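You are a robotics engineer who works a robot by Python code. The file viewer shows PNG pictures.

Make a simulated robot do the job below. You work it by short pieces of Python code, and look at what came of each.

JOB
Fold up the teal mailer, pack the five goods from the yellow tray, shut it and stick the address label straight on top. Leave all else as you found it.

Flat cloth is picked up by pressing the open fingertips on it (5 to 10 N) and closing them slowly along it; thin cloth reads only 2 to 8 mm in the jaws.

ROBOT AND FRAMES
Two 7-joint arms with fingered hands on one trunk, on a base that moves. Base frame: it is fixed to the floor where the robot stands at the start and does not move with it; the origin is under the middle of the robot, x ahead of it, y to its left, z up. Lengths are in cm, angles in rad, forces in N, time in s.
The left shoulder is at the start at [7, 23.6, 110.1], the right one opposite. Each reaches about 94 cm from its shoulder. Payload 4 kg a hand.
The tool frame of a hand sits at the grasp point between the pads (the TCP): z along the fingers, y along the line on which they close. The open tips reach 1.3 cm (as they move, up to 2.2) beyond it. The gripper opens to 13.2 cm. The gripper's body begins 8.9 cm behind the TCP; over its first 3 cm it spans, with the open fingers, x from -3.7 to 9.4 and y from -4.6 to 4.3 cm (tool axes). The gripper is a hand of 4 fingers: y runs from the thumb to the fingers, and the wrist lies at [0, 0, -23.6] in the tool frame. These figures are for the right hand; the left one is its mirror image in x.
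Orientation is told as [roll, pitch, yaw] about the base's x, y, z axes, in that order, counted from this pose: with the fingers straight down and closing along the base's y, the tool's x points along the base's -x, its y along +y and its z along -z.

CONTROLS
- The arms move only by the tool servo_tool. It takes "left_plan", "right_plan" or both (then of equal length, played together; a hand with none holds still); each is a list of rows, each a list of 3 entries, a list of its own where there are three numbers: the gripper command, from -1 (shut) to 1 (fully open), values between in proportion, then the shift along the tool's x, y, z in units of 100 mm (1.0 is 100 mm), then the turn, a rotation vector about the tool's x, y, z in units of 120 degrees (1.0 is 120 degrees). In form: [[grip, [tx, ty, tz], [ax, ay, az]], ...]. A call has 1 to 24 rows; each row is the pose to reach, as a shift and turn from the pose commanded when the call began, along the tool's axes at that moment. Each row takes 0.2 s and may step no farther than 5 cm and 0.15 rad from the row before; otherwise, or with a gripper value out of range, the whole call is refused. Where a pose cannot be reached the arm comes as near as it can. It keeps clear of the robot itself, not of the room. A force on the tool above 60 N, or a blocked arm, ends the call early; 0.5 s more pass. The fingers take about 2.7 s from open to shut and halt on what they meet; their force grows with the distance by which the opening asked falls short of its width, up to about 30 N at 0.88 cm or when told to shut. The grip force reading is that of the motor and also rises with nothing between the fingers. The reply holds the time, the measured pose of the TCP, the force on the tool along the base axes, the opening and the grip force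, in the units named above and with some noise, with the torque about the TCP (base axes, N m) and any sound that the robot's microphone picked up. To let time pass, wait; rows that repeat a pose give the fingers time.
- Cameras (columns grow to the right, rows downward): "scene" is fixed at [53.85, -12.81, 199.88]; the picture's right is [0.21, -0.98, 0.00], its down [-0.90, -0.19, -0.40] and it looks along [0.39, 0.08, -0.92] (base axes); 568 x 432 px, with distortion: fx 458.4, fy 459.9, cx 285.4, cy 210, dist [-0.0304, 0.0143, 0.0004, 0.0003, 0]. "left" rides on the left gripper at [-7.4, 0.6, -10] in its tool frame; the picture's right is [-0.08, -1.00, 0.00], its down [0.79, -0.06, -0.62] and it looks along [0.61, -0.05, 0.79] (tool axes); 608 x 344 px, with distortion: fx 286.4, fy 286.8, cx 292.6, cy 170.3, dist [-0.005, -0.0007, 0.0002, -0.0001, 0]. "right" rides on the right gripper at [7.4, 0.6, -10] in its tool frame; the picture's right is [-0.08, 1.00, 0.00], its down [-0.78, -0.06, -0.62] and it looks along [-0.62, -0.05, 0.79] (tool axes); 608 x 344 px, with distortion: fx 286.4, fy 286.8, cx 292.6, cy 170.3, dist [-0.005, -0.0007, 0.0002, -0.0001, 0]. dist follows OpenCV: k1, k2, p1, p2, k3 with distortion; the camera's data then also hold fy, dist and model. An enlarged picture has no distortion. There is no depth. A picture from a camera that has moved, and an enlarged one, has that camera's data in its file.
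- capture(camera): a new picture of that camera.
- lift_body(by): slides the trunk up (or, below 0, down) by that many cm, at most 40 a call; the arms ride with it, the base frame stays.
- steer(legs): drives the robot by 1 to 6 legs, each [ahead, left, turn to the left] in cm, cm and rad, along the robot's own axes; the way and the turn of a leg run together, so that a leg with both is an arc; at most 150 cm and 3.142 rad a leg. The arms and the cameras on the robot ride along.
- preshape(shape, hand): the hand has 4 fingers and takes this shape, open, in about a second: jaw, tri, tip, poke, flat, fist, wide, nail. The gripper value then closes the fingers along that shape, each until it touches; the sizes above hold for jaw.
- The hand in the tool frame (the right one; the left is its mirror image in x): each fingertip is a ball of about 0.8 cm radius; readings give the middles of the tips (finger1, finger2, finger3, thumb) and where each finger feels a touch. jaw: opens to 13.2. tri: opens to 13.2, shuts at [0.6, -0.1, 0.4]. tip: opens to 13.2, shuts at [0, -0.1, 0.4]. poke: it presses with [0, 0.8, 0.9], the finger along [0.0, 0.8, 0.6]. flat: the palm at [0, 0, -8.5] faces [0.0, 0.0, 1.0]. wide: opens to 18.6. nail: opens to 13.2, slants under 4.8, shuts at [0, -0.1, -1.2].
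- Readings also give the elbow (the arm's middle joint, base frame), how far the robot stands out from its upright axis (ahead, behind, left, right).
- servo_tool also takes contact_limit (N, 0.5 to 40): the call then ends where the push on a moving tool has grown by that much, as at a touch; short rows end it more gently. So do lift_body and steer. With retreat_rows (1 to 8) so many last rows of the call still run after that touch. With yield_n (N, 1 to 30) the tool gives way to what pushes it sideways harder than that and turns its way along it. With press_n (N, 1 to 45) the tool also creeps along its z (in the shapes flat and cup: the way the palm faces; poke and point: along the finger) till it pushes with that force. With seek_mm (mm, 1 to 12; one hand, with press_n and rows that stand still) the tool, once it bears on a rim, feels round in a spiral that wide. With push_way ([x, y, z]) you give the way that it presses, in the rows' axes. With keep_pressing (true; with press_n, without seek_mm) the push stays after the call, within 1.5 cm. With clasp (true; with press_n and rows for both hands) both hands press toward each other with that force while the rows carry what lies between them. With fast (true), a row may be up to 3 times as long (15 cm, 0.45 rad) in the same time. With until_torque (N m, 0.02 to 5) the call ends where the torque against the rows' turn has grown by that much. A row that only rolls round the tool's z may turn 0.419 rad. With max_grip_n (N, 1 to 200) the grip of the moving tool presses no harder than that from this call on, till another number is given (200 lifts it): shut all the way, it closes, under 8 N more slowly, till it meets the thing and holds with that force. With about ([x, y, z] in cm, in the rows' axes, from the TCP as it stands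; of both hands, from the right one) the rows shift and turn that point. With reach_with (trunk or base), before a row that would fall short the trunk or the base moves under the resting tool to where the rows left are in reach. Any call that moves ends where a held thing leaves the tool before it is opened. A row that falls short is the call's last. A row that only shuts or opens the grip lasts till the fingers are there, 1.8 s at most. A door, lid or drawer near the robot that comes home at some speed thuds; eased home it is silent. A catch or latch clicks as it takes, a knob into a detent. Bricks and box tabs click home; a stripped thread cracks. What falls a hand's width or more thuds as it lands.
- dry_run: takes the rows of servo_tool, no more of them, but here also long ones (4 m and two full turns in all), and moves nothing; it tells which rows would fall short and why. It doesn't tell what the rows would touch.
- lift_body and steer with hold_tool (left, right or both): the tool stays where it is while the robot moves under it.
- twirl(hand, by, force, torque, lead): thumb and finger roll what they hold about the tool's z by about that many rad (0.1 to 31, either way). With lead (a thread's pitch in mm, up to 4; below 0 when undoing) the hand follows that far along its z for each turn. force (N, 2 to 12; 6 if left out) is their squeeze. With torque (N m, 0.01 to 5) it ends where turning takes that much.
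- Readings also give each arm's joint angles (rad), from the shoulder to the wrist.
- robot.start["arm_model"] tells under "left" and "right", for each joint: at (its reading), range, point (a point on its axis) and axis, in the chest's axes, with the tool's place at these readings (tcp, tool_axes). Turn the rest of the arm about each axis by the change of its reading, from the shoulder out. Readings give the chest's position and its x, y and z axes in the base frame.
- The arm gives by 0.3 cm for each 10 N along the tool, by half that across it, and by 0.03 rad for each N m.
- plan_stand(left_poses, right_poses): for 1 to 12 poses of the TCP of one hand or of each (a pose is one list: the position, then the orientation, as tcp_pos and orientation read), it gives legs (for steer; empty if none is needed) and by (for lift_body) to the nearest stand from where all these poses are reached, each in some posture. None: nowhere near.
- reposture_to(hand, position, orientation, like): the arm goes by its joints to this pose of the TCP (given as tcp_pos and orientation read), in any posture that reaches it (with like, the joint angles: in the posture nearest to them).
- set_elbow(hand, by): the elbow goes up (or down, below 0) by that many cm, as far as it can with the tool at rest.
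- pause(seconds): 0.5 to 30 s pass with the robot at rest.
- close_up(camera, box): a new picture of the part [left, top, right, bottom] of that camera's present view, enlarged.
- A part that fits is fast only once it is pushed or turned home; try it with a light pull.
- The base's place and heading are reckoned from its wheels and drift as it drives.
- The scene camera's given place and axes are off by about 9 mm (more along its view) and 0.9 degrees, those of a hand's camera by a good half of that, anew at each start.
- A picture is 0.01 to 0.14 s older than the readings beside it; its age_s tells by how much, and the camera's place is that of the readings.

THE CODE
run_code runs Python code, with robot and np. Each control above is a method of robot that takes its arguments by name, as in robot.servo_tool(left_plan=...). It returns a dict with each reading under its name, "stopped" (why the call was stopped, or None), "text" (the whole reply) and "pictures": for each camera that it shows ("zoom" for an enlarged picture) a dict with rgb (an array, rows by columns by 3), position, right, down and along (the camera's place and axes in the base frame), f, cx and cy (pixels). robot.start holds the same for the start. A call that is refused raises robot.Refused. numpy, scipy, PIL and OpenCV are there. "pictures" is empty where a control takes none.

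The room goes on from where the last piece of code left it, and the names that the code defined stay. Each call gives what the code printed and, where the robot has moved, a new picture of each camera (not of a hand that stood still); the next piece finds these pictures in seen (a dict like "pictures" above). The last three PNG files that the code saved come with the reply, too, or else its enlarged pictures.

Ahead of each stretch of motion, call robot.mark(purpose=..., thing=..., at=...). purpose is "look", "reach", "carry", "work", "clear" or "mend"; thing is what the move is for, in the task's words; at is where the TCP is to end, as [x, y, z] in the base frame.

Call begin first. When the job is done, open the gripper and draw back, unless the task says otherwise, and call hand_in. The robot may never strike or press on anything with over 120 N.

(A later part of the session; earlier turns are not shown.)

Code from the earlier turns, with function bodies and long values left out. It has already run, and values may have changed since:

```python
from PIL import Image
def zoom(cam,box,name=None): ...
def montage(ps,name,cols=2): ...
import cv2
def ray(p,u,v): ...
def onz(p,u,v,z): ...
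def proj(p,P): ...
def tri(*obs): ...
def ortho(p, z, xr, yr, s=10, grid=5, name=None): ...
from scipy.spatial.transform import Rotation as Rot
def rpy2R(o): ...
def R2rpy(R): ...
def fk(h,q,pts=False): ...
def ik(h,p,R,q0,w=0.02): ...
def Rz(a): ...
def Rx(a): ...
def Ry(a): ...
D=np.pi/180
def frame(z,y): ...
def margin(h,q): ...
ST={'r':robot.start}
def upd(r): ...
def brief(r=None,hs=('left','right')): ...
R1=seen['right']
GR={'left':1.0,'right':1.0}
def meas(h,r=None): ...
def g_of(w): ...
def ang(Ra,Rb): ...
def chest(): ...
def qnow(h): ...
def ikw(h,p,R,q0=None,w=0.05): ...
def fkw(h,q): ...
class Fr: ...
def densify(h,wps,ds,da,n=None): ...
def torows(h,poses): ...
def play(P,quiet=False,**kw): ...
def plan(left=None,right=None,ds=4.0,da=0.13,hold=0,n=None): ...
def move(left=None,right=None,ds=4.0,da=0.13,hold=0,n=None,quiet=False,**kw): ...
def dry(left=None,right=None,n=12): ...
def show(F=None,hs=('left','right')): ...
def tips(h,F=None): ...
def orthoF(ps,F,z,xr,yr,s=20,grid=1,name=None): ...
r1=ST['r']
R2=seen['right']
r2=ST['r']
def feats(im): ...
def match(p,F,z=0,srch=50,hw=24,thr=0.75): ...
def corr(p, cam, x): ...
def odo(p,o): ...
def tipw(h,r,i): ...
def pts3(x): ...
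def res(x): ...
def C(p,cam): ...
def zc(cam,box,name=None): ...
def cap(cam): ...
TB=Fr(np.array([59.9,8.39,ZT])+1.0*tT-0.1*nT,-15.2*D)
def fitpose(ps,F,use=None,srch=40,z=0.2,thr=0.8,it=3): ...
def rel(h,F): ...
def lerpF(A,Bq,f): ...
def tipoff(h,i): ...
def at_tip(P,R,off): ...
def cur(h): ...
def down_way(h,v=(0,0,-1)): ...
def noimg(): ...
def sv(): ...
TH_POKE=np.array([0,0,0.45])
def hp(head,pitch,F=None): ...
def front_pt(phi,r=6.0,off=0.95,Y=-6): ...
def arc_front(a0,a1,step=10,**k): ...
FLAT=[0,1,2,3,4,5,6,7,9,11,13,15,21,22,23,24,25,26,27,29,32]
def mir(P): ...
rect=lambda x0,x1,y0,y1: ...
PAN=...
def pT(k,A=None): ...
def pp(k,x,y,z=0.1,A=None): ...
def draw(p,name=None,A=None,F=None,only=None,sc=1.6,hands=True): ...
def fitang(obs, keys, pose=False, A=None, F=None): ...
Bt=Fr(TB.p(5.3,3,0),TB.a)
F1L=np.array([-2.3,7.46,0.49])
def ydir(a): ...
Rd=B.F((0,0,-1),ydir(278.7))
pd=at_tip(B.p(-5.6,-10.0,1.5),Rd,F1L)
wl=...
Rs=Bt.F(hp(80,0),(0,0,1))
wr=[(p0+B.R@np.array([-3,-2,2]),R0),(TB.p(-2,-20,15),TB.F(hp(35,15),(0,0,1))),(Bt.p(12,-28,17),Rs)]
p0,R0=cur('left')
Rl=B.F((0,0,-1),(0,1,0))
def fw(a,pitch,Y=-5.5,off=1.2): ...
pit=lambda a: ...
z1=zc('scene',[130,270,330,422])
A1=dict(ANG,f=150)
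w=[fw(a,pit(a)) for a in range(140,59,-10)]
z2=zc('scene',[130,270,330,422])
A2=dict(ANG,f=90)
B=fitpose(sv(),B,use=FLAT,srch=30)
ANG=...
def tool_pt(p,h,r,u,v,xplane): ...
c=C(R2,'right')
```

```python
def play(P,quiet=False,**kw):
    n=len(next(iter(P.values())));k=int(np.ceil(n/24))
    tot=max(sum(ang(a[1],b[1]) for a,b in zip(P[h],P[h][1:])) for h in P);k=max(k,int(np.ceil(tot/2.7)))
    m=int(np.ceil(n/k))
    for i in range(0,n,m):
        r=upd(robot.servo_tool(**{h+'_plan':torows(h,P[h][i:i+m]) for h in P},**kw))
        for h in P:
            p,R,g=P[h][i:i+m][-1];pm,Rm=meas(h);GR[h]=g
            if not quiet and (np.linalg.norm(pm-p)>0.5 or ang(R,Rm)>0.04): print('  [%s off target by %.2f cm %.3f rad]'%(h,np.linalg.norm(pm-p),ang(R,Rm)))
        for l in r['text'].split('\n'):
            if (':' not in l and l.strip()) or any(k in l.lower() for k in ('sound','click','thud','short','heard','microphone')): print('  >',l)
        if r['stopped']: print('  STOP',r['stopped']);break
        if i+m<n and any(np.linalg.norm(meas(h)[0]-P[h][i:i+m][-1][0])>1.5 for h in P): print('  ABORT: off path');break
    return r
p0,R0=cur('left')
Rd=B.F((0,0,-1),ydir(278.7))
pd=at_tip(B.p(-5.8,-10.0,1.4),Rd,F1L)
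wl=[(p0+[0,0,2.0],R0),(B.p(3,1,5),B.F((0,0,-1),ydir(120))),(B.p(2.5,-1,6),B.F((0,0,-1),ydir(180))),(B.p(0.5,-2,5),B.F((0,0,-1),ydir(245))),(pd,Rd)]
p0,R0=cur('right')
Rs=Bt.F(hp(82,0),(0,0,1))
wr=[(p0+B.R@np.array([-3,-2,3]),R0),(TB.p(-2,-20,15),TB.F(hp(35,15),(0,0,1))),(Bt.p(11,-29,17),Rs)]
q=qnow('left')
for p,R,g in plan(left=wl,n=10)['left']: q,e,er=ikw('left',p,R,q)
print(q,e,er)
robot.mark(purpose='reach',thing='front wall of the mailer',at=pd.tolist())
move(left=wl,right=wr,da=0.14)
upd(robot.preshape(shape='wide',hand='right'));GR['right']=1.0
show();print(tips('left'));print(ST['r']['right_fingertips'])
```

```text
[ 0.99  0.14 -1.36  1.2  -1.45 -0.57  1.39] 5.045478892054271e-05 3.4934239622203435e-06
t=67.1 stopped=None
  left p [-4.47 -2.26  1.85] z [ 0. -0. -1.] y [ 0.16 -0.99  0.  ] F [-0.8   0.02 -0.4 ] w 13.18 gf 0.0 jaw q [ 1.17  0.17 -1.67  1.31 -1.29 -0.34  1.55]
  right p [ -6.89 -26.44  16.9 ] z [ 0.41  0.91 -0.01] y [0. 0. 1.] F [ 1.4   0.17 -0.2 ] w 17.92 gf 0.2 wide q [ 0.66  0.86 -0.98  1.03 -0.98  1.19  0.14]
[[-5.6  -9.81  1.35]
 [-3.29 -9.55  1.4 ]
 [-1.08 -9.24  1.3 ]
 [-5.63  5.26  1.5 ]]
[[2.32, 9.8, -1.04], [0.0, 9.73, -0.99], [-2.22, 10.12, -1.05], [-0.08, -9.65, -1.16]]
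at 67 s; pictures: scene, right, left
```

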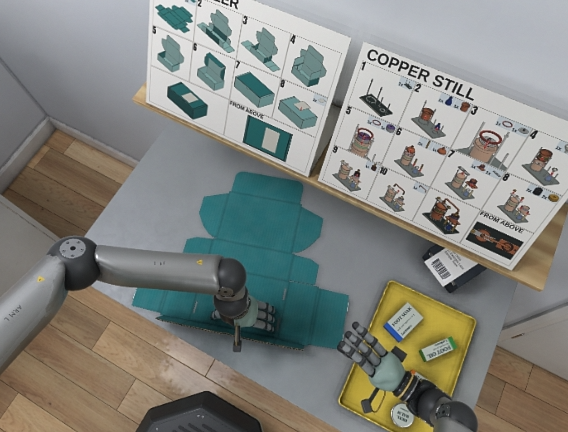

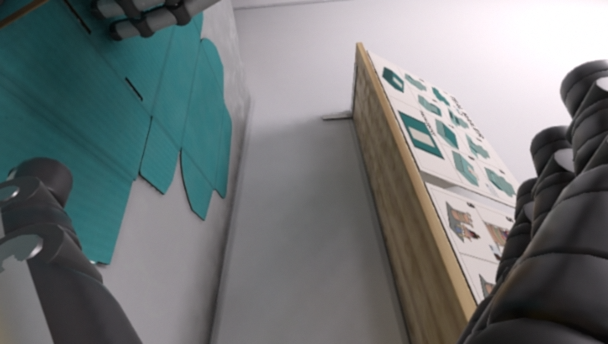

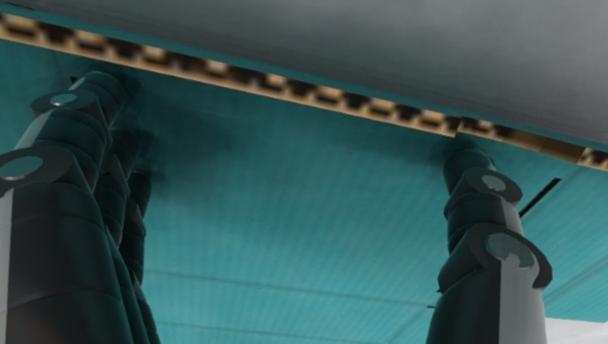

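```python
pl,Rlb=rel('left',B);pl=pl+[-1.5,0,0]
Bh=lerpF(B,Bt,0.65)
w=[(B.p(pl),B.R@Rlb)]+[(F.p(pl),F.R@Rlb) for F in (lerpF(B,Bh,f) for f in (0.33,0.66,1))]
robot.mark(purpose='carry',thing='teal mailer',at=Bt.p(pl).tolist())
move(left=w,ds=1.0,da=0.03)
Bn=fitpose(sv(),Bh,use=FLAT,srch=40);print('want',TB.inv(Bh.o),(Bh.a-TB.a)/D)
show(Bn,hs=['left']);print(tips('left',Bn));noimg()
```

```text
fit n=17/20 rms 0.05  in table frame [8.79 2.09 0.  ] 6.4 deg
want [8.92 2.41 0.  ] 5.697974492381204
t=69.6 stopped=None
  left p [-5.95 -1.8   1.83] z [ 0. -0. -1.] y [ 0.15 -0.99  0.  ] F [ 1.41  0.02 -0.1 ] w 13.18 gf 0.1 jaw q [ 1.23  0.26 -1.85  1.68 -1.23 -0.37  1.66]
[[-7.12 -9.43  1.29]
 [-4.84 -9.11  1.37]
 [-2.62 -8.81  1.26]
 [-7.04  5.73  1.49]]
at 70 s; pictures: scene, left, x.png
```

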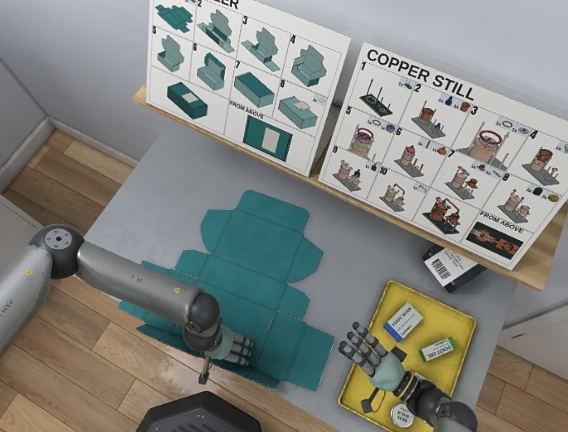

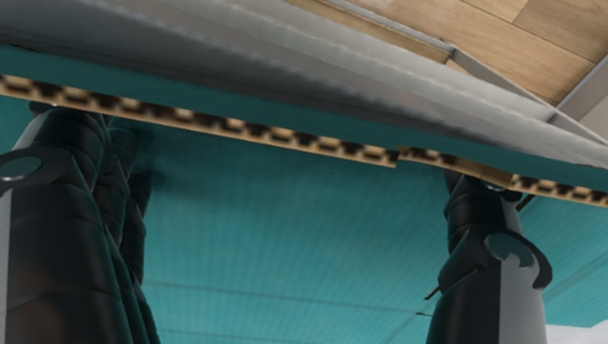

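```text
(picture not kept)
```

```python
B=Bn
pl,Rlb=rel('left',B)
w=[(F.p(pl),F.R@Rlb) for F in (lerpF(B,Bt,f) for f in (0.5,1))]
move(left=w,ds=1.0,da=0.03)
def sv(): return [zc('scene',[90,240,250,362]),zc('scene',[190,300,350,422]),zc('scene',[190,210,350,332])]
B=fitpose(sv(),Bt,use=FLAT,srch=30)
show(hs=['left']);print(tips('left'))
orthoF(zc('scene',[90,200,380,420]),TB,0,(-15,48),(-35,35),s=14,grid=5,name='map.png');
c=C(robot.capture(camera='right')['pictures']['right'],'right')
print('wide thumb',[tool_pt(c,'right',ST['r'],u,v,1.1) for u,v in ((5,192),(15,250))],tool_pt(c,'right',ST['r'],43,186,0))
```

```text
fit n=18/18 rms 0.07  in table frame [5.18 2.88 0.  ] 0.0 deg
t=71.0 stopped=None
  left p [-5.88 -1.63  1.72] z [ 0. -0. -1.] y [ 0.15 -0.99  0.  ] F [ 0.09 -1.11 -0.4 ] w 13.18 gf 0.1 jaw q [ 1.22  0.3  -1.89  1.82 -1.24 -0.43  1.64]
[[-7.05 -9.25  1.19]
 [-4.78 -8.94  1.26]
 [-2.56 -8.64  1.15]
 [-6.97  5.9   1.38]]
wide thumb [array([ 1.1 , -9.36, -2.91]), array([ 1.1 , -7.11, -5.28])] [ 0.   -9.92 -1.31]
at 71 s; pictures: scene, left, map.png
```

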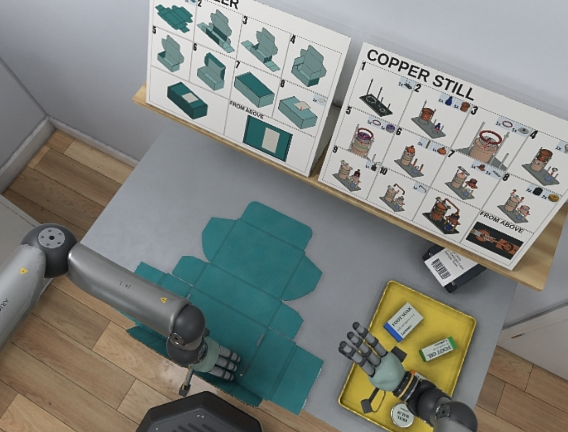

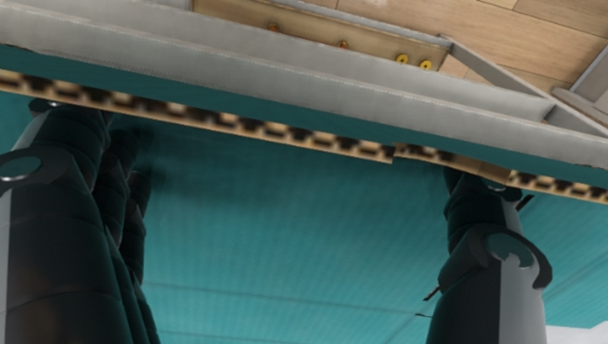

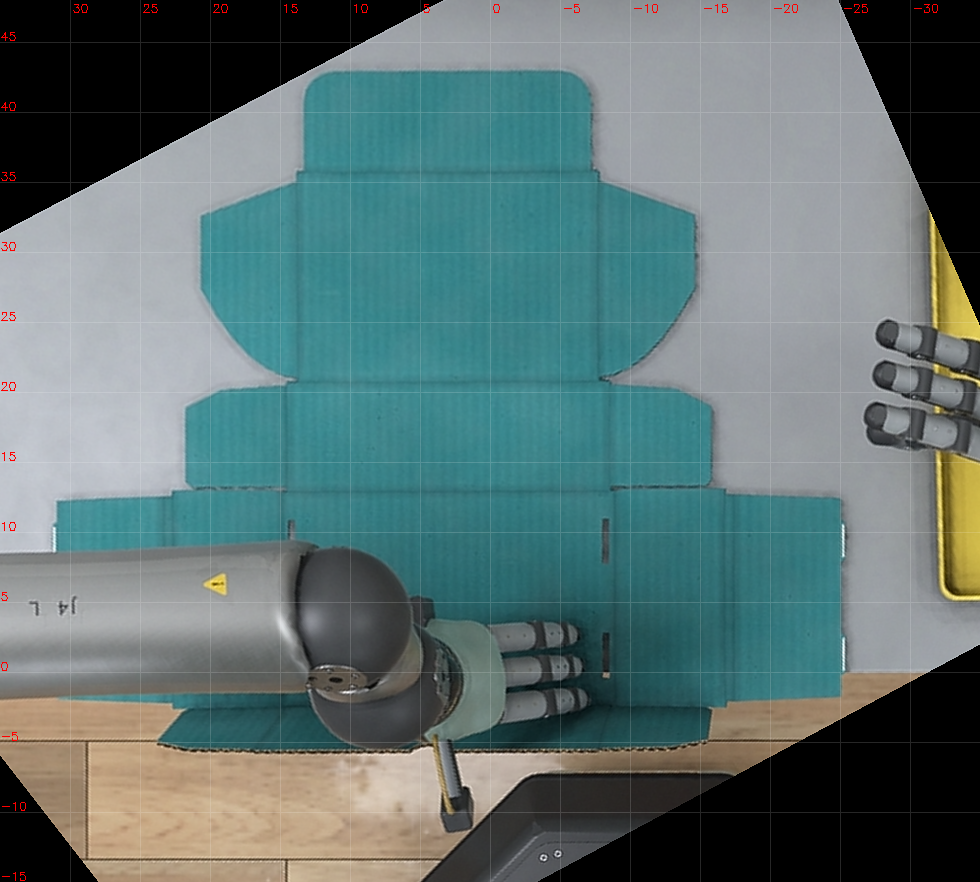

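```python
TH_W=np.array([-0.05,-9.65,-1.16])
def Rside(h,pitch=0,roll=0,head=90,F=None):
    # hand from its own side, pointing at the box; roll>0 leans the upper digits toward the robot
    F=F or B;s=1 if h=='right' else -1
    z=hp(s*head,pitch);R=frame(z,(0,0,1));R=Rot.from_rotvec(z*(-s*roll*D)).as_matrix()@R
    return F.R@R
Rs=Rside('right',4)
print(B.R.T@Rside('right',4,30))
wr=[(at_tip(B.p(12.8,-24,4),Rs,TH_W),Rs),(at_tip(B.p(12.8,-21.5,1.3),Rs,TH_W),Rs)]
dry(right=wr+[(at_tip(B.p(12.8,-10.8,1.3),Rs,TH_W),Rs),(at_tip(B.p(8.7,-10.8,6),Rside('right',4,40),TH_W),Rside('right',4,40))],n=20)
def about(p,R,c,axis,a):
    Q=Rot.from_rotvec(np.array(axis,float)*a*D).as_matrix();return c+Q@(p-c),Q@R
p0,R0=cur('left');p0=p0+[0,0,-0.2];edge=B.p(-5.18,0,0);Yw=B.R[:,1]
wl=[(p0,R0)]+[about(p0,R0,edge,Yw,-a) for a in (5,10,14)]
print(B.inv(wl[-1][0]),B.R.T@wl[-1][1][:,2]);dry(left=wl)
```

```text
[[-0.87 -0.5   0.  ]
 [-0.03  0.06  1.  ]
 [-0.5   0.86 -0.07]]
every row is in reach
right fingertips at the last pose, as now bent (base frame): [[57.7, 2.8, 99.5], [59.2, 2.3, 101.2], [61.1, 2.0, 102.5], [71.5, -2.5, 85.6]]
[-6.23 -1.63  1.31] [ 0.24 -0.   -0.97]
every row is in reach
left fingertips at the last pose, as now bent (base frame): [[56.4, 3.7, 80.7], [58.6, 3.4, 81.3], [60.8, 3.2, 81.7], [60.4, 18.3, 80.8]]
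at 71 s; pictures: scene
```

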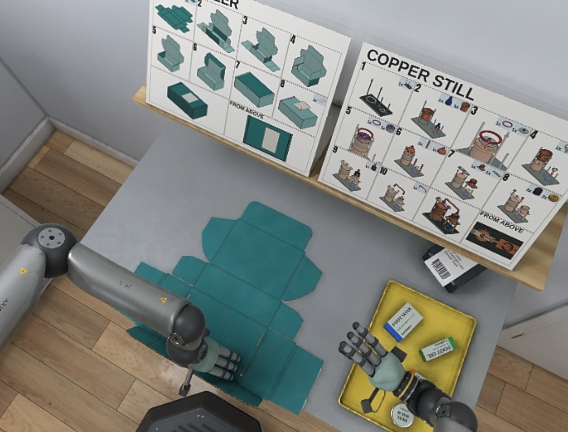

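```python
robot.mark(purpose='reach',thing='back wall of the mailer',at=wr[-1][0].tolist())
move(right=wr,ds=3)
robot.mark(purpose='work',thing='base of the mailer',at=wl[-1][0].tolist())
move(left=wl,n=8,hold=4,press_n=12)
show();print(tips('left'));print(tips('right'))
zs=zc('scene',[150,200,370,400]);draw(zs,'a.png',sc=1.5);
```

```text
t=75.0 stopped=None
  left p [-6.13 -1.79  1.24] z [ 0.24 -0.01 -0.97] y [ 0.14 -0.99  0.04] F [ 0.41  0.01 13.2 ] w 13.18 gf 0.1 jaw q [ 1.19  0.28 -1.97  1.93 -1.23 -0.77  1.78]
     left_touch [[-2.54, 7.48, 1.1], [0.01, 7.44, 1.14], [2.3, 7.33, 1.18], [-0.12, -7.77, 1.13]]
  right p [ 12.79 -19.38  11.03] z [-0.    1.   -0.07] y [-0.    0.07  1.  ] F [-0.85  1.22  7.5 ] w 18.48 gf 0.1 wide q [ 0.87  0.59 -1.37  0.76 -0.86  1.28  0.13]
     right_touch [None, None, None, [0.16, -11.08, -1.08]]
[[-7.16 -9.41  0.47]
 [-4.97 -9.1   1.09]
 [-2.78 -8.79  1.53]
 [-7.07  5.74  0.61]]
[[ 10.42 -19.82  21.09]
 [ 12.75 -19.98  21.33]
 [ 15.01 -19.78  21.1 ]
 [ 12.84 -21.71   0.99]]
at 75 s; pictures: scene, right, left, a.png
```

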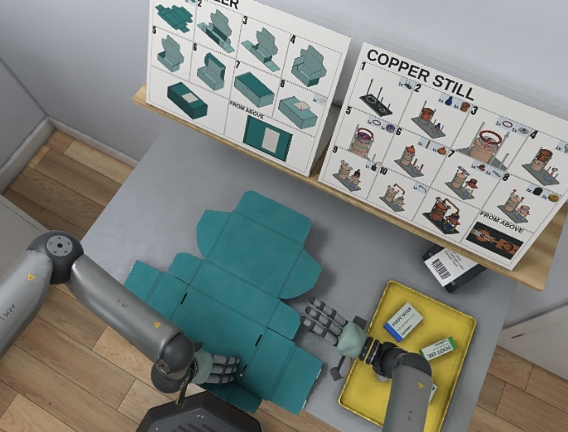

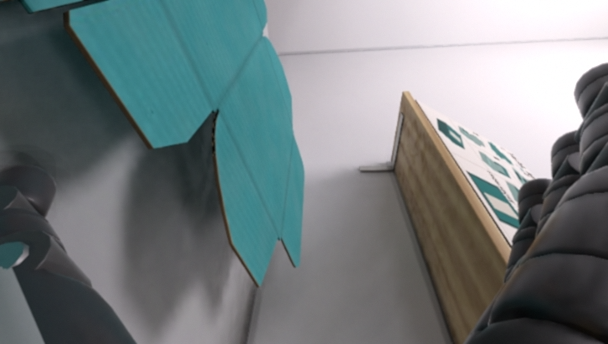

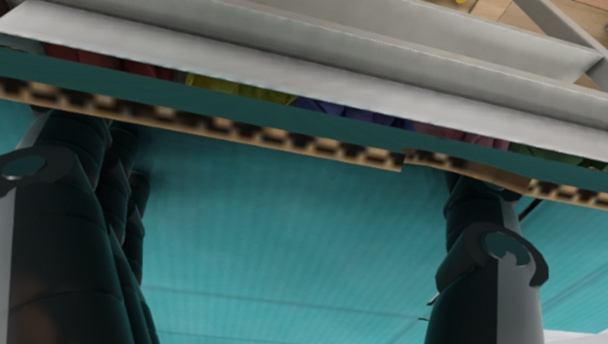

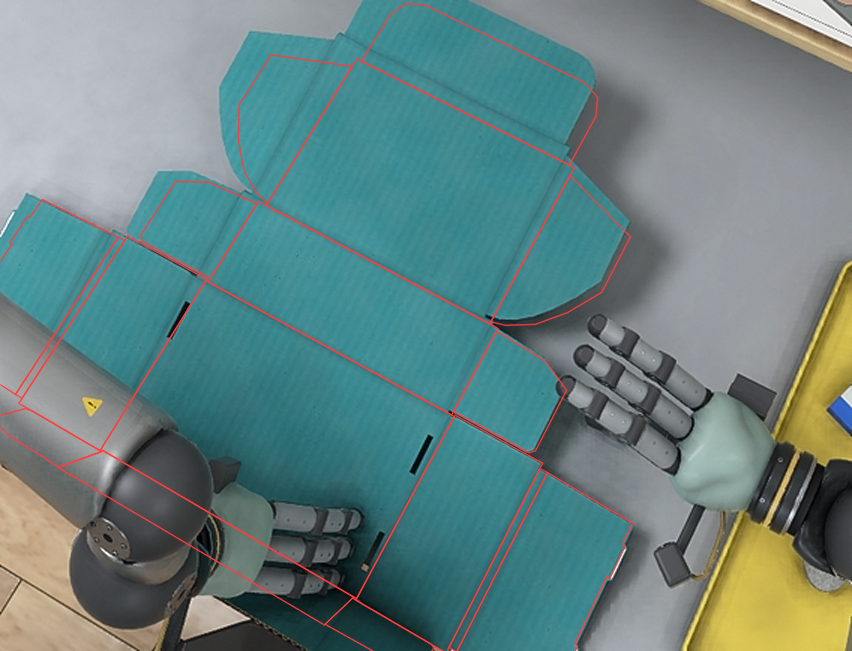

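```python
TH_W=np.array([0,-10.2,-1.4])
Rs=Rside('right',0,10)
p0,R0=cur('right')
wr=[(p0+[0,0,0.9],R0),(at_tip(B.p(13,-17,2.0),Rs,TH_W),Rs),(at_tip(B.p(13,-10.8,2.4),Rs,TH_W),Rs)]
robot.mark(purpose='reach',thing='back wall of the mailer',at=wr[-1][0].tolist())
move(right=wr,ds=1.5)
show(hs=['right']);print(tips('right')[3])
za=cap('right')
# left: back to upright while still in touch, then over to the middle
p0,R0=cur('left');edge=B.p(-5.18,0,0)
Rl=B.F((0,0,-1),(0,-1,0))
pa,Ra=about(p0,R0,edge,Yw,4)
wl=[(pa+[0,0,0.3],Ra),(B.p(-5.6,-1,3.6),B.F((0.1,0,-1),(0.1,-1,0))),(B.p(-1.2,3,4.2),Rl),(B.p(-1.2,3,1.9),Rl)]
robot.mark(purpose='reach',thing='base of the mailer',at=B.p(-1.2,3,1.4).tolist())
move(left=wl,ds=1.2,da=0.05)
move(left=[(B.p(-1.2,3,1.5),Rl)],n=2,hold=3,press_n=22,keep_pressing=True,quiet=True)
show();print(tips('left'));print(tips('right')[3])
SIDE=[0,1,2,3,4,5,6,7,9,10,11,12,13,14,15,16]
B=fitpose(sv(),B,use=SIDE,srch=30)
zs=zc('scene',[150,200,370,400]);draw(zs,'a.png',sc=1.5);Image.fromarray(za['rgb']).save('b.png')
```

```text
t=77.8 stopped=None
  right p [11.06 -9.79 12.31] z [-0.  1. -0.] y [-0.17  0.    0.99] F [-0.71  0.33 -1.  ] w 18.4 gf 0.1 wide q [ 0.7   0.55 -1.11  1.   -0.79  1.01  0.07]
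     right_touch [None, None, None, [0.06, -3.75, -6.88]]
[ 12.88 -11.43   2.24]
t=82.0 stopped=None
  left p [-1.09  2.97  1.45] z [ 0.   -0.01 -1.  ] y [-0.   -1.    0.01] F [-3.13  3.5  22.2 ] w 13.17 gf 0.0 jaw q [ 1.3   0.41 -1.96  1.75 -1.11 -0.34  1.32]
     left_touch [[-2.28, 7.37, 1.01], [0.04, 7.33, 1.12], [2.3, 7.49, 1.1], [0.01, -7.71, 1.01]]
  right p [11.2  -9.71 12.36] z [-0.  1. -0.] y [-0.17  0.    0.99] F [ 0.25 -0.55 -1.7 ] w 18.5 gf 0.1 wide q [ 0.71  0.55 -1.11  1.   -0.79  1.01  0.07]
     right_touch [None, None, None, [-0.17, -9.56, -1.14]]
[[-3.33 -4.37  1.05]
 [-1.08 -4.41  0.97]
 [ 1.19 -4.43  0.95]
 [-1.1  10.68  1.09]]
[ 12.91 -11.4    2.35]
fit n=1/1 rms 0.00  in table frame [0.71 3.46 0.  ] 15.2 deg
at 82 s; pictures: scene, right, left, a.png, b.png
```

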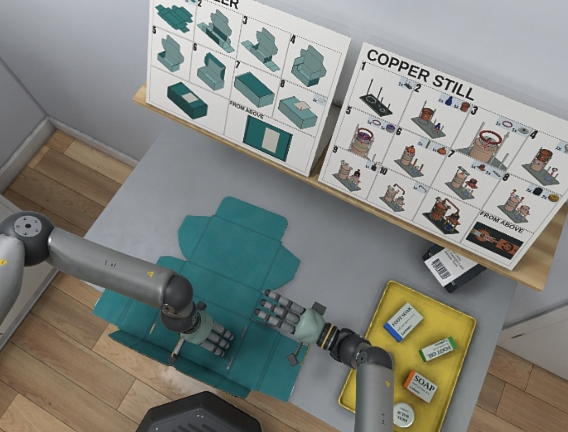

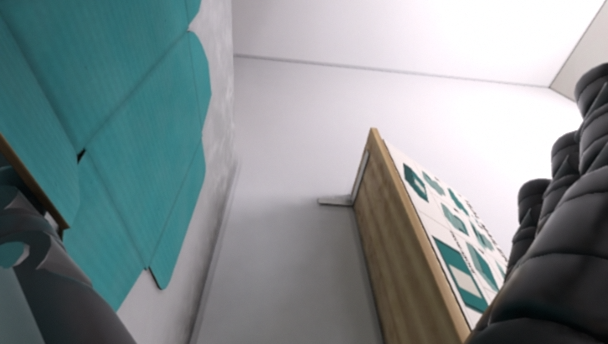

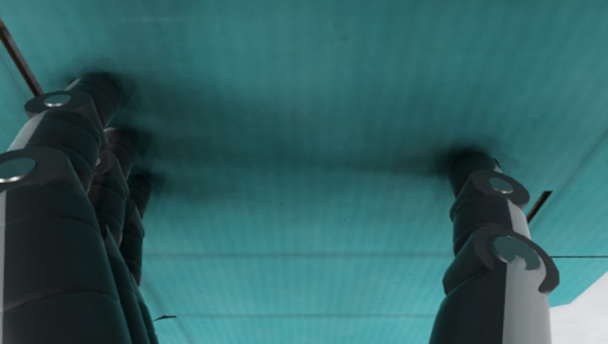

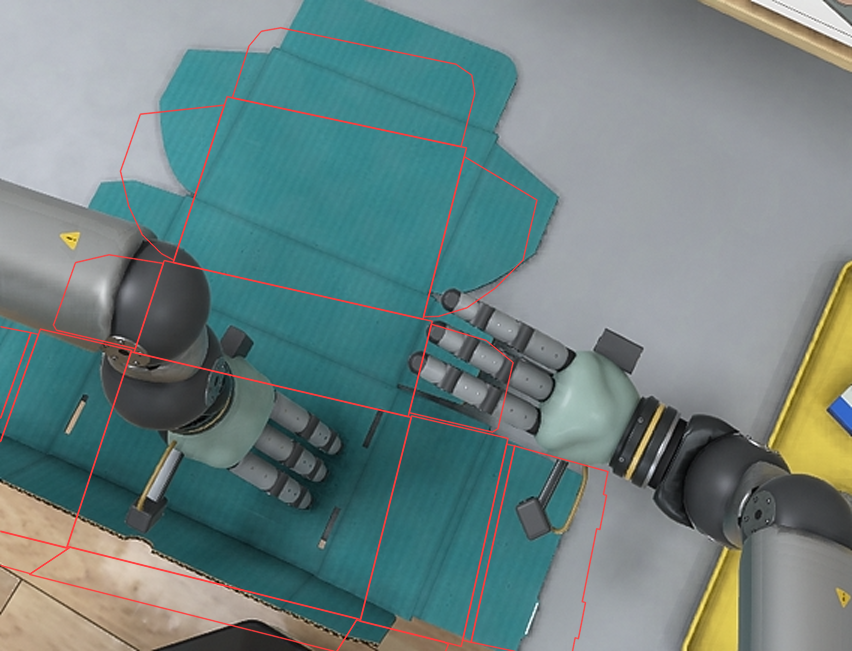

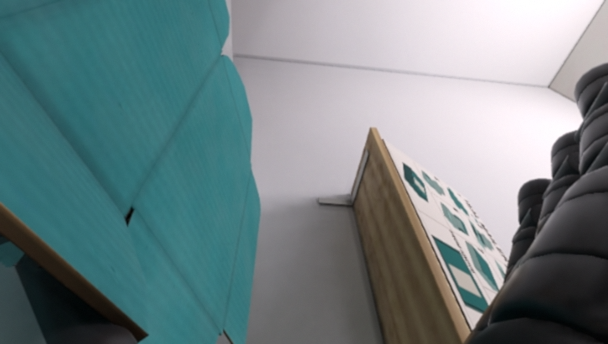

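```python
B=Fr(TB.p(5.2,6,0),TB.a)
k=1.5
obs=[(zs,'base',-2.52,-11.15,340/k,510/k),(zs,'base',-5.7,-11.15,322/k,547/k),(zs,'base',5.7,-11.15,380/k,411/k),(zs,'base',2.52,-11.15,364/k,448/k),(zs,'base',-2.52,11.15,86/k,396/k),(zs,'base',-5.7,11.15,68/k,432/k),
(zs,'lid',30.6,-10.72,497/k,134/k),(zs,'lid',30.6,10.72,275/k,47/k),(zs,'b',15.5,11.0,193/k,195/k)]
ANG,B=fitang(obs,['b','lid'],pose=True)
cr=cap('right');cl=cap('left')
ANG['ebR']=30
montage([draw(zs,sc=1.3),draw(cr,sc=1.2),draw(cl,sc=1.2)],'a.png')
print(tips('left'));print(tips('right')[3])
```

```text
{'b': np.float64(3.3), 'lid': np.float64(-4.9)} res cm [-0.19 -0.12 -0.17  0.11  0.17 -0.16  0.1  -0.08  0.09  0.02 -0.04  0.15  0.16  0.04  0.01 -0.04 -0.11  0.08] (array([3.93, 7.01, 0.  ]), np.float64(5.331282084676299))
[[-2.86 -8.27  1.05]
 [-0.63 -8.52  0.97]
 [ 1.63 -8.75  0.95]
 [ 0.75  6.51  1.09]]
[ 12.66 -16.77   2.35]
at 82 s; pictures: a.png
```

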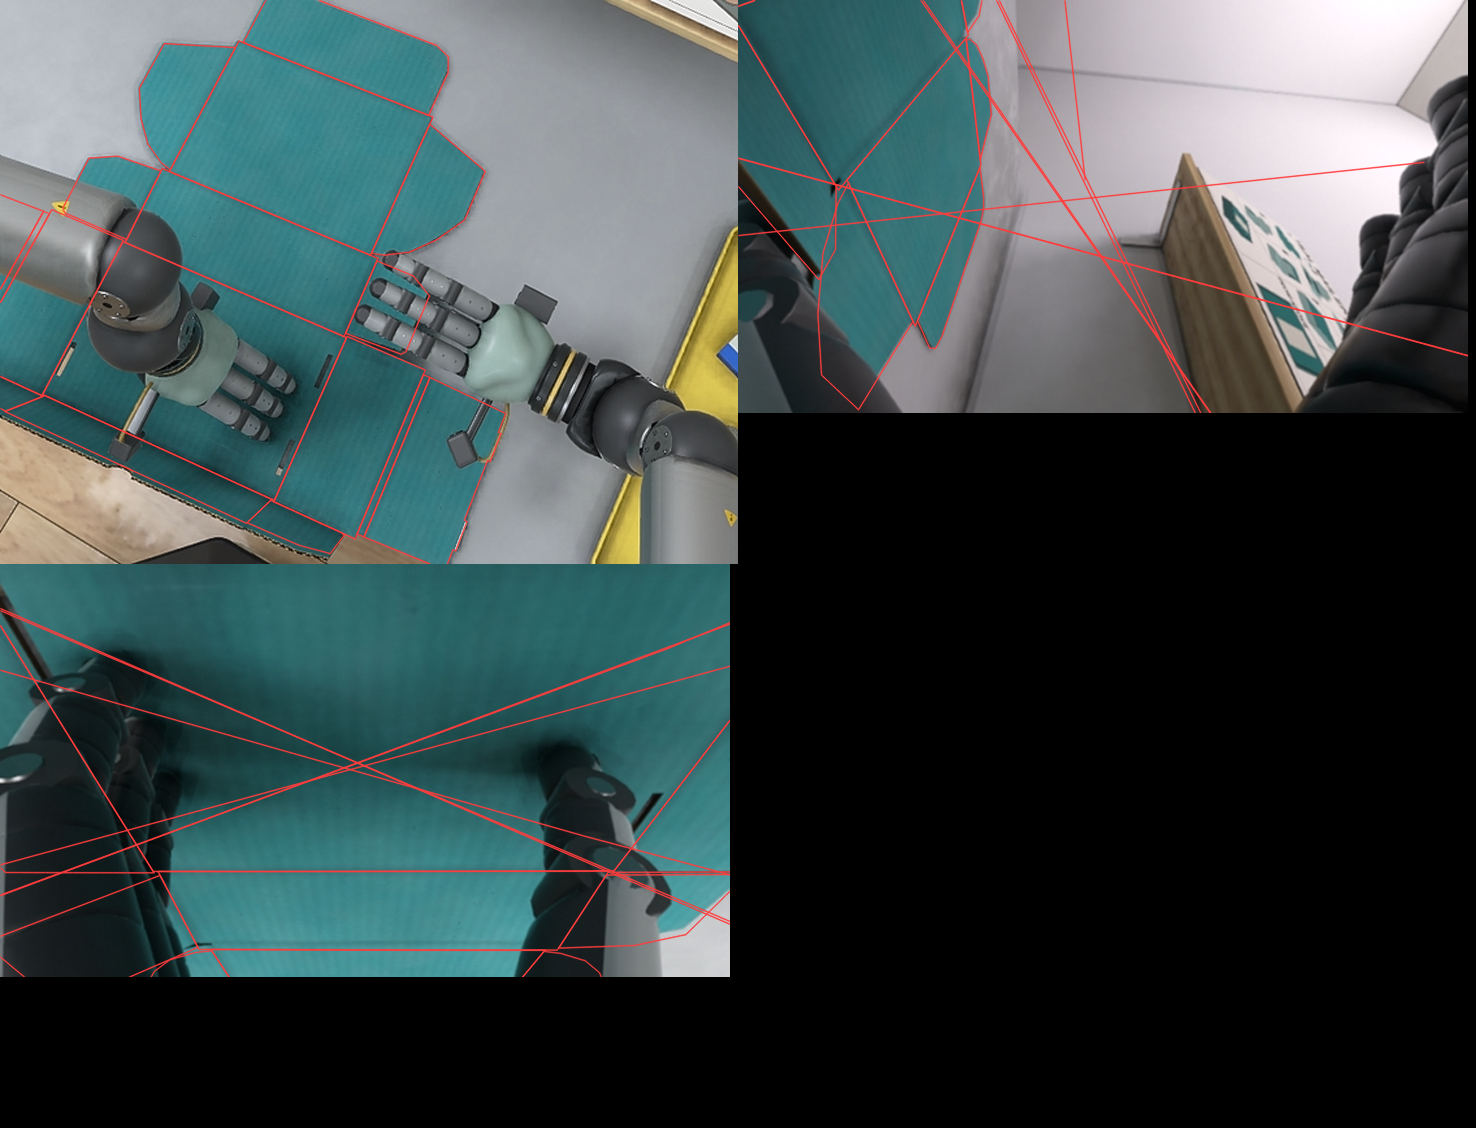

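```python
def draw(p,name=None,A=None,F=None,only=None,sc=1.6):
    F=F or B;im=cv2.resize(p['rgb'],None,fx=sc,fy=sc,interpolation=cv2.INTER_CUBIC)
    for k in PAN:
        if only and k not in only: continue
        Q=np.array([F.p(pp(k,x,y,0.1,A)) for x,y in PAN[k][3]]);Q=np.vstack([Q,Q[:1]])
        Q=np.vstack([np.linspace(a,b,16) for a,b in zip(Q,Q[1:])]);dq=Q-p['position'];ok=(dq@p['along'])>0.55*np.linalg.norm(dq,axis=1)
        uv=(proj(p,Q)+.5)*sc-.5
        for i in range(len(Q)-1):
            if ok[i] and ok[i+1] and np.abs(uv[i:i+2]).max()<20000: cv2.line(im,tuple((uv[i]*16).astype(int)),tuple((uv[i+1]*16).astype(int)),(255,60,60),1,cv2.LINE_AA,4)
    if name: Image.fromarray(im).save(name)
    return im
def back_pt(phi,r=5.8,off=0.95,Y=-10.6):
    c,s=np.cos(phi*D),np.sin(phi*D);return np.array([7.68+r*c+off*s,Y,0.1+r*s-off*c])
def tw(P,R,h='right'): return (at_tip(B.p(P),R,TH_W),R)
R0=Rside('right',0,10)
w1=[tw((13.3,-16,1.5),R0),tw((13.4,-10.6,1.5),R0)]
w2=[tw(back_pt(a),Rside('right',np.interp(a,[30,70],[0,-4]),np.interp(a,[55,88],[10,26]))) for a in (30,40,50,60,70,80,88)]
dry(right=w1+w2,n=20)
robot.mark(purpose='work',thing='back wall of the mailer',at=w2[-1][0].tolist())
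move(right=w1+w2[:1],ds=1.0,contact_limit=10)
show();print(tips('right')[3])
A=dict(ANG,b=30,lid=-5,ebR=45)
zs=zc('scene',[130,170,370,400]);draw(zs,'a.png',A=A,sc=1.5);
```

```text
every row is in reach
right fingertips at the last pose, as now bent (base frame): [[61.7, 4.2, 103.0], [63.6, 3.6, 104.1], [65.7, 3.3, 105.0], [72.5, 2.9, 85.8]]
  [right off target by 1.41 cm 0.030 rad]
  STOP stopped in row 8 (right hand): the force on the tool changed by as much as was asked; the commanded pose now lies on the row's line, as far along as the tool got
t=85.2 stopped=stopped in row 8 (right hand): the force on the tool changed by as much as was asked; the commanded pose now lies on the row's line, as far along as the tool got
  left p [ 0.08 -1.14  1.49] z [ 0. -0. -1.] y [-0.09 -1.    0.  ] F [-1.33  4.74 22.2 ] w 13.16 gf 0.0 jaw q [ 1.3   0.4  -1.96  1.75 -1.12 -0.33  1.32]
     left_touch [[-2.25, 7.53, 1.17], [-0.02, 7.48, 1.11], [2.23, 7.45, 1.09], [-0.07, -7.65, 1.15]]
  right p [ 11.86 -10.29  11.46] z [ 0.01  1.   -0.03] y [-0.17  0.03  0.98] F [-0.85 -3.29  3.  ] w 18.5 gf 0.0 wide q [ 0.81  0.41 -1.26  0.85 -0.79  1.06  0.05]
     right_touch [None, None, None, [0.1, -10.38, -0.85]]
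[ 13.63 -12.23   1.51]
at 85 s; pictures: scene, right, a.png
```

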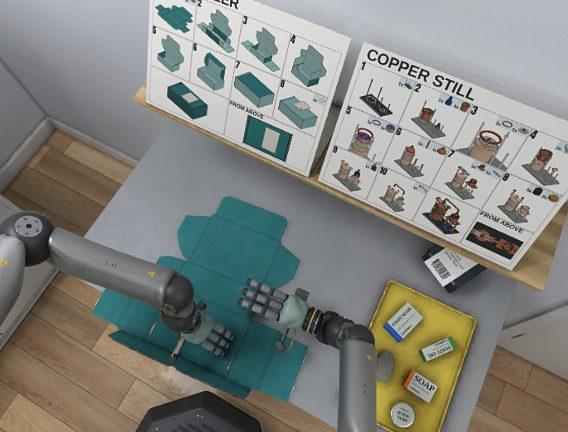

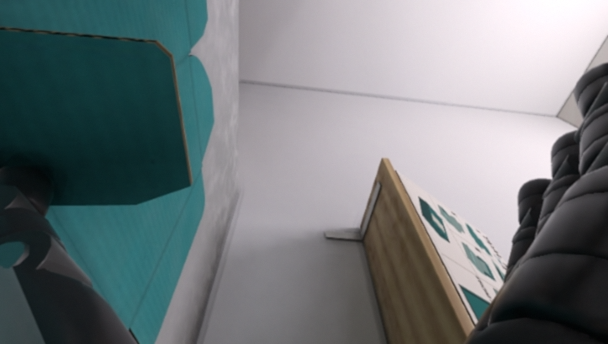

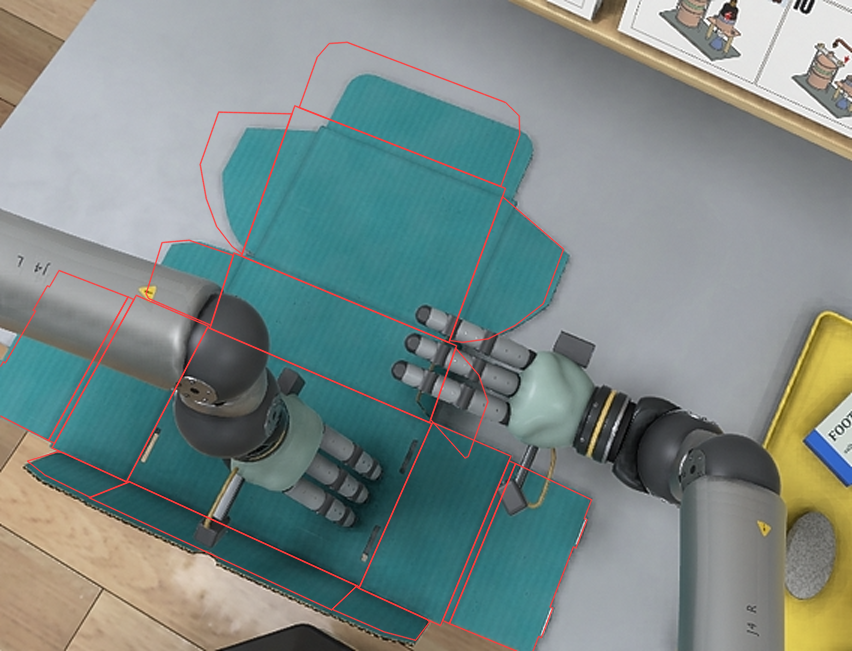

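```python
cr=cap('right')
A=dict(ANG,b=2,lid=-3,ebR=100)
obs=[(cr,'ebR',8.0,-18.3,159,43),(cr,'ebR',8.35,-18.68,172,57),(cr,'ebR',13.7,-18.68,191,186),(cr,'ebR',14.95,-16.15,140,204)]
A,_=fitang(obs,['ebR','b'],A=A)
z=zc('right',[0,110,220,300]);zs=zc('scene',[130,170,370,400])
A2=dict(A,b=1,lid=-1)
montage([draw(cr,A=A,sc=1.2),draw(z,A=A,sc=1.2),draw(zs,A=A2,sc=1.28)],'a.png')
```

```text
{'ebR': np.float64(97.3), 'b': np.float64(0.0)} res cm [-0.33  0.04 -0.19 -0.09 -0.07 -0.3  -0.4  -0.12]
at 85 s; pictures: a.png
```

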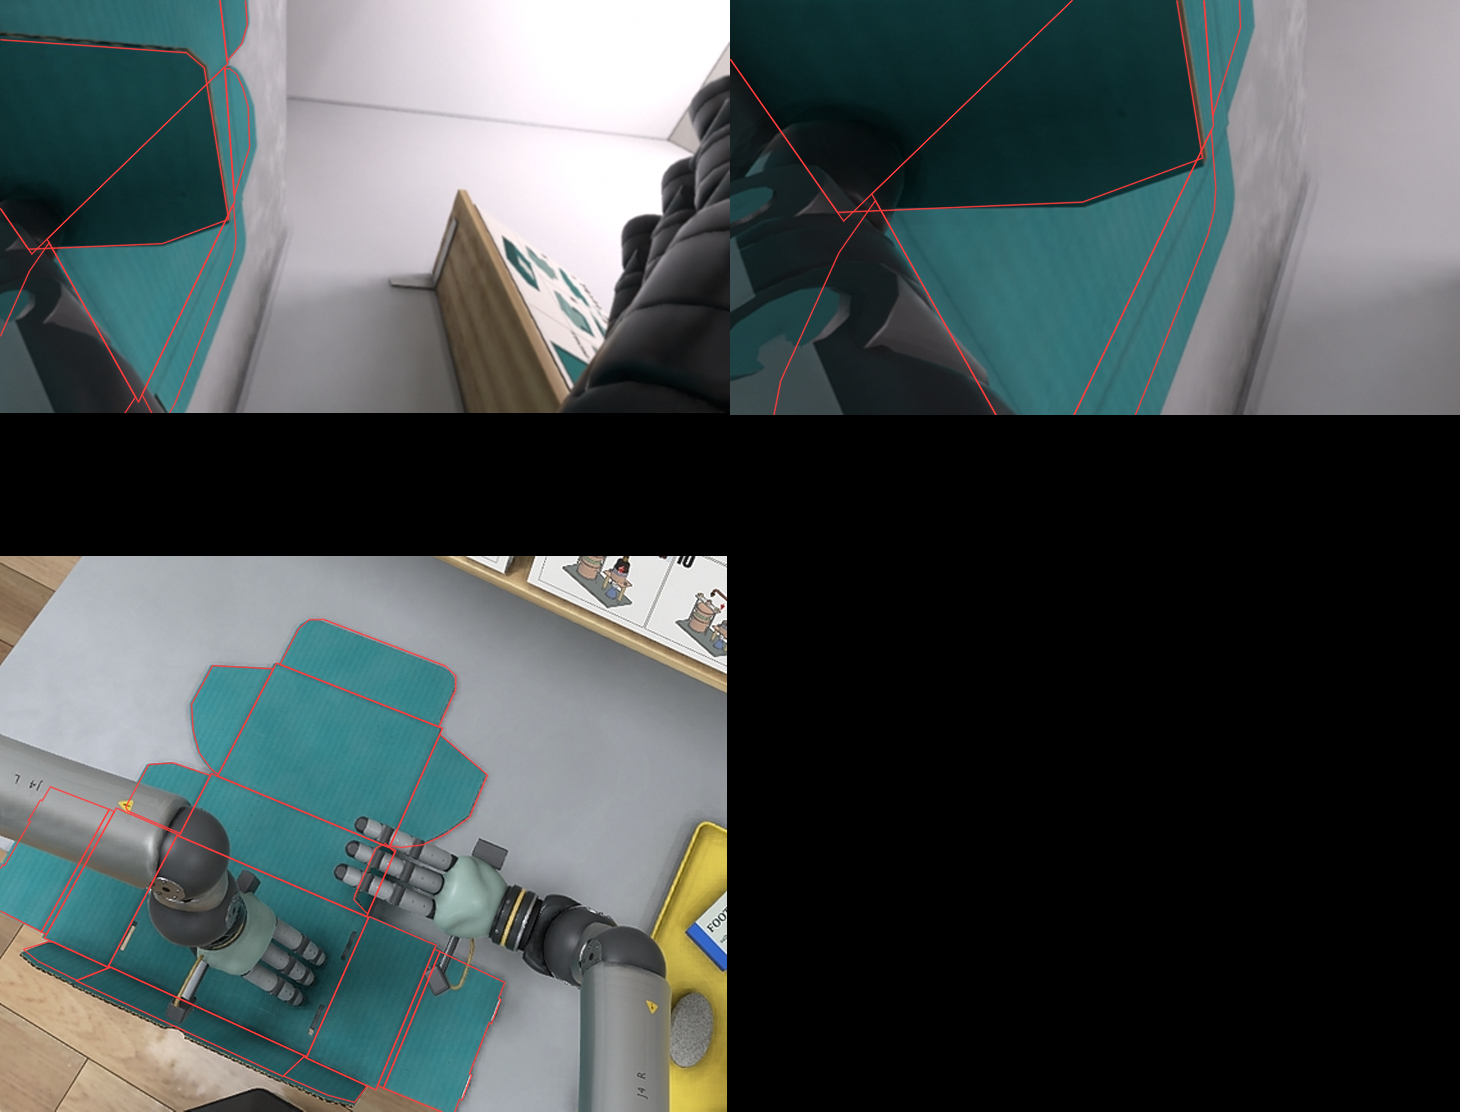

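```python
ANG.update(b=0,lid=0,ebR=97)
Rs=Rside('right',1,10)
w=[tw(back_pt(a,r=5.95,off=-1.41,Y=-12.2),Rs) for a in (10,20,30,40)]
move(right=w,ds=0.7,hold=2,contact_limit=12)
show(hs=['right']);print(tips('right')[3])
cr=cap('right');zs=zc('scene',[130,150,370,400])
A=dict(ANG,b=38,lid=-6)
montage([draw(cr,A=A,sc=1.2),draw(zs,A=A,sc=1.28)],'a.png')
```

```text
t=87.8 stopped=None
  right p [  9.59 -10.56  15.23] z [ 0.    1.   -0.02] y [-0.17  0.02  0.98] F [-0.19 -1.25 -0.1 ] w 18.5 gf 0.0 wide q [ 0.72  0.54 -1.1   1.13 -0.83  0.92  0.11]
     right_touch [None, None, None, [-0.02, -10.08, -0.65]]
[ 11.33 -12.35   5.21]
at 88 s; pictures: scene, right, a.png
```

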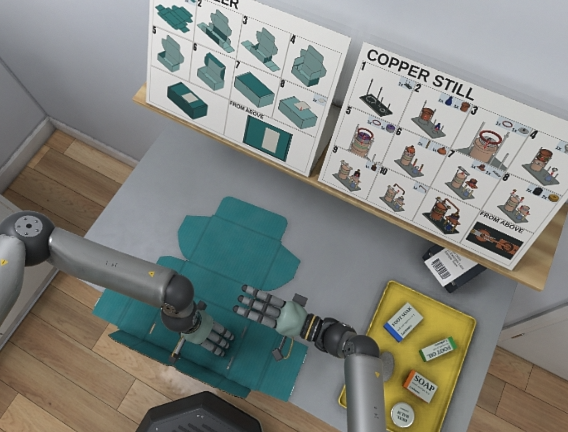

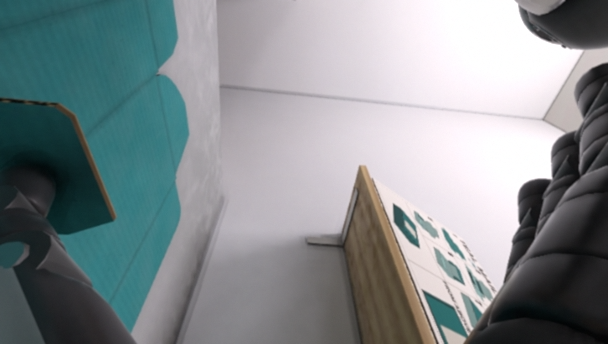

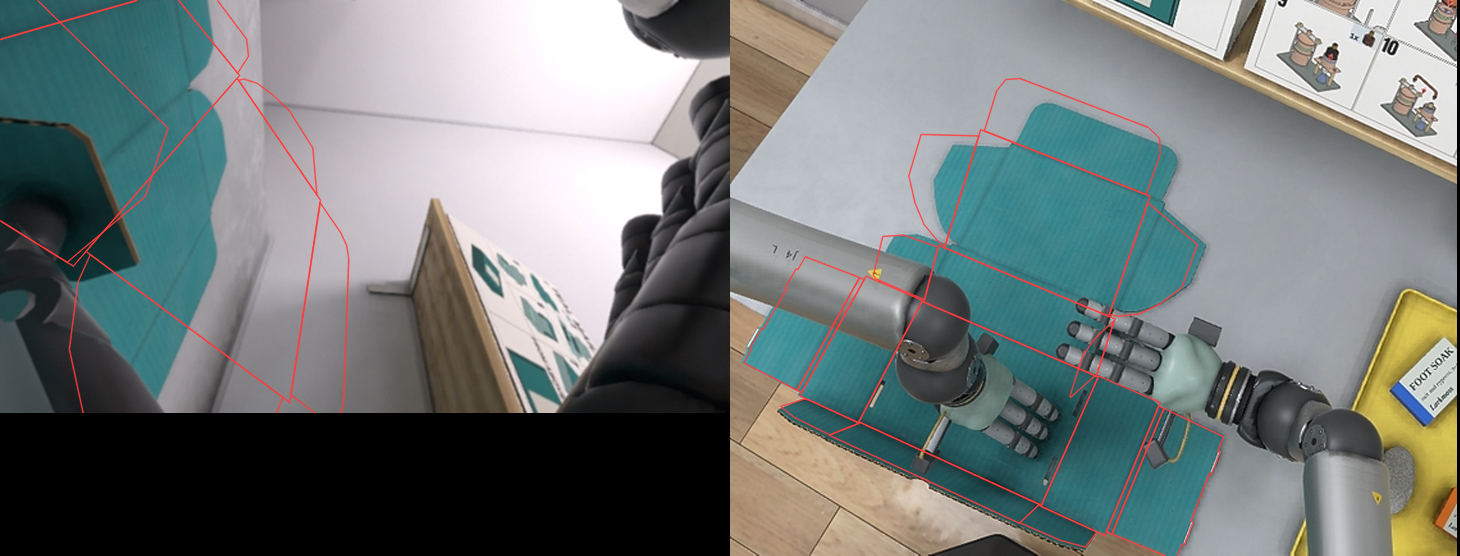

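```python
def flap_pt(k,x,d,e,off=0.95,A=None):
    # point off the outer face of side-hinged flap k, d from its crease, at fold angle e
    A=dict(A or ANG);A[k]=e;y0=PAN[k][1][1]
    return pp(k,x,y0+np.sign(y0)*d,0.1-off,A)
w=[tw(flap_pt('ebR',11.5,5.2,e),Rside('right',1,np.interp(e,[95,125],[8,-5]))) for e in (100,110,120,130,138)]
robot.mark(purpose='work',thing='right rear ear of the mailer',at=w[-1][0].tolist())
move(right=w,ds=0.8,hold=2,contact_limit=5)
show(hs=['right']);print(tips('right')[3])
c1=cap('right')
Rs=Rside('right',1,0)
w=[tw(flap_pt('ebR',11.5,5.4,e,off=1.3),Rs) for e in (120,100,80)]+[tw((9,-17,7.5),Rs)]
robot.mark(purpose='clear',thing='right rear ear of the mailer',at=w[-1][0].tolist())
move(right=w,ds=2)
c2=cap('right');zs=zc('scene',[200,250,360,400])
montage([draw(c1,A=dict(ANG,ebR=138),sc=1.2),draw(c2,A=dict(ANG,ebR=69),sc=1.2),draw(zs,A=dict(ANG,ebR=69),sc=1.28)],'a.png')
```

```text
t=91.0 stopped=None
  right p [12.31 -6.58 14.33] z [-0.    1.   -0.02] y [0.09 0.02 1.  ] F [ 0.3  -1.17  0.3 ] w 18.43 gf 0.1 wide q [ 0.79  0.38 -1.12  0.93 -0.89  0.93  0.3 ]
     right_touch [None, None, None, [-0.62, -11.15, -1.12]]
[11.39 -8.35  4.2 ]
at 93 s; pictures: scene, right, a.png
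```

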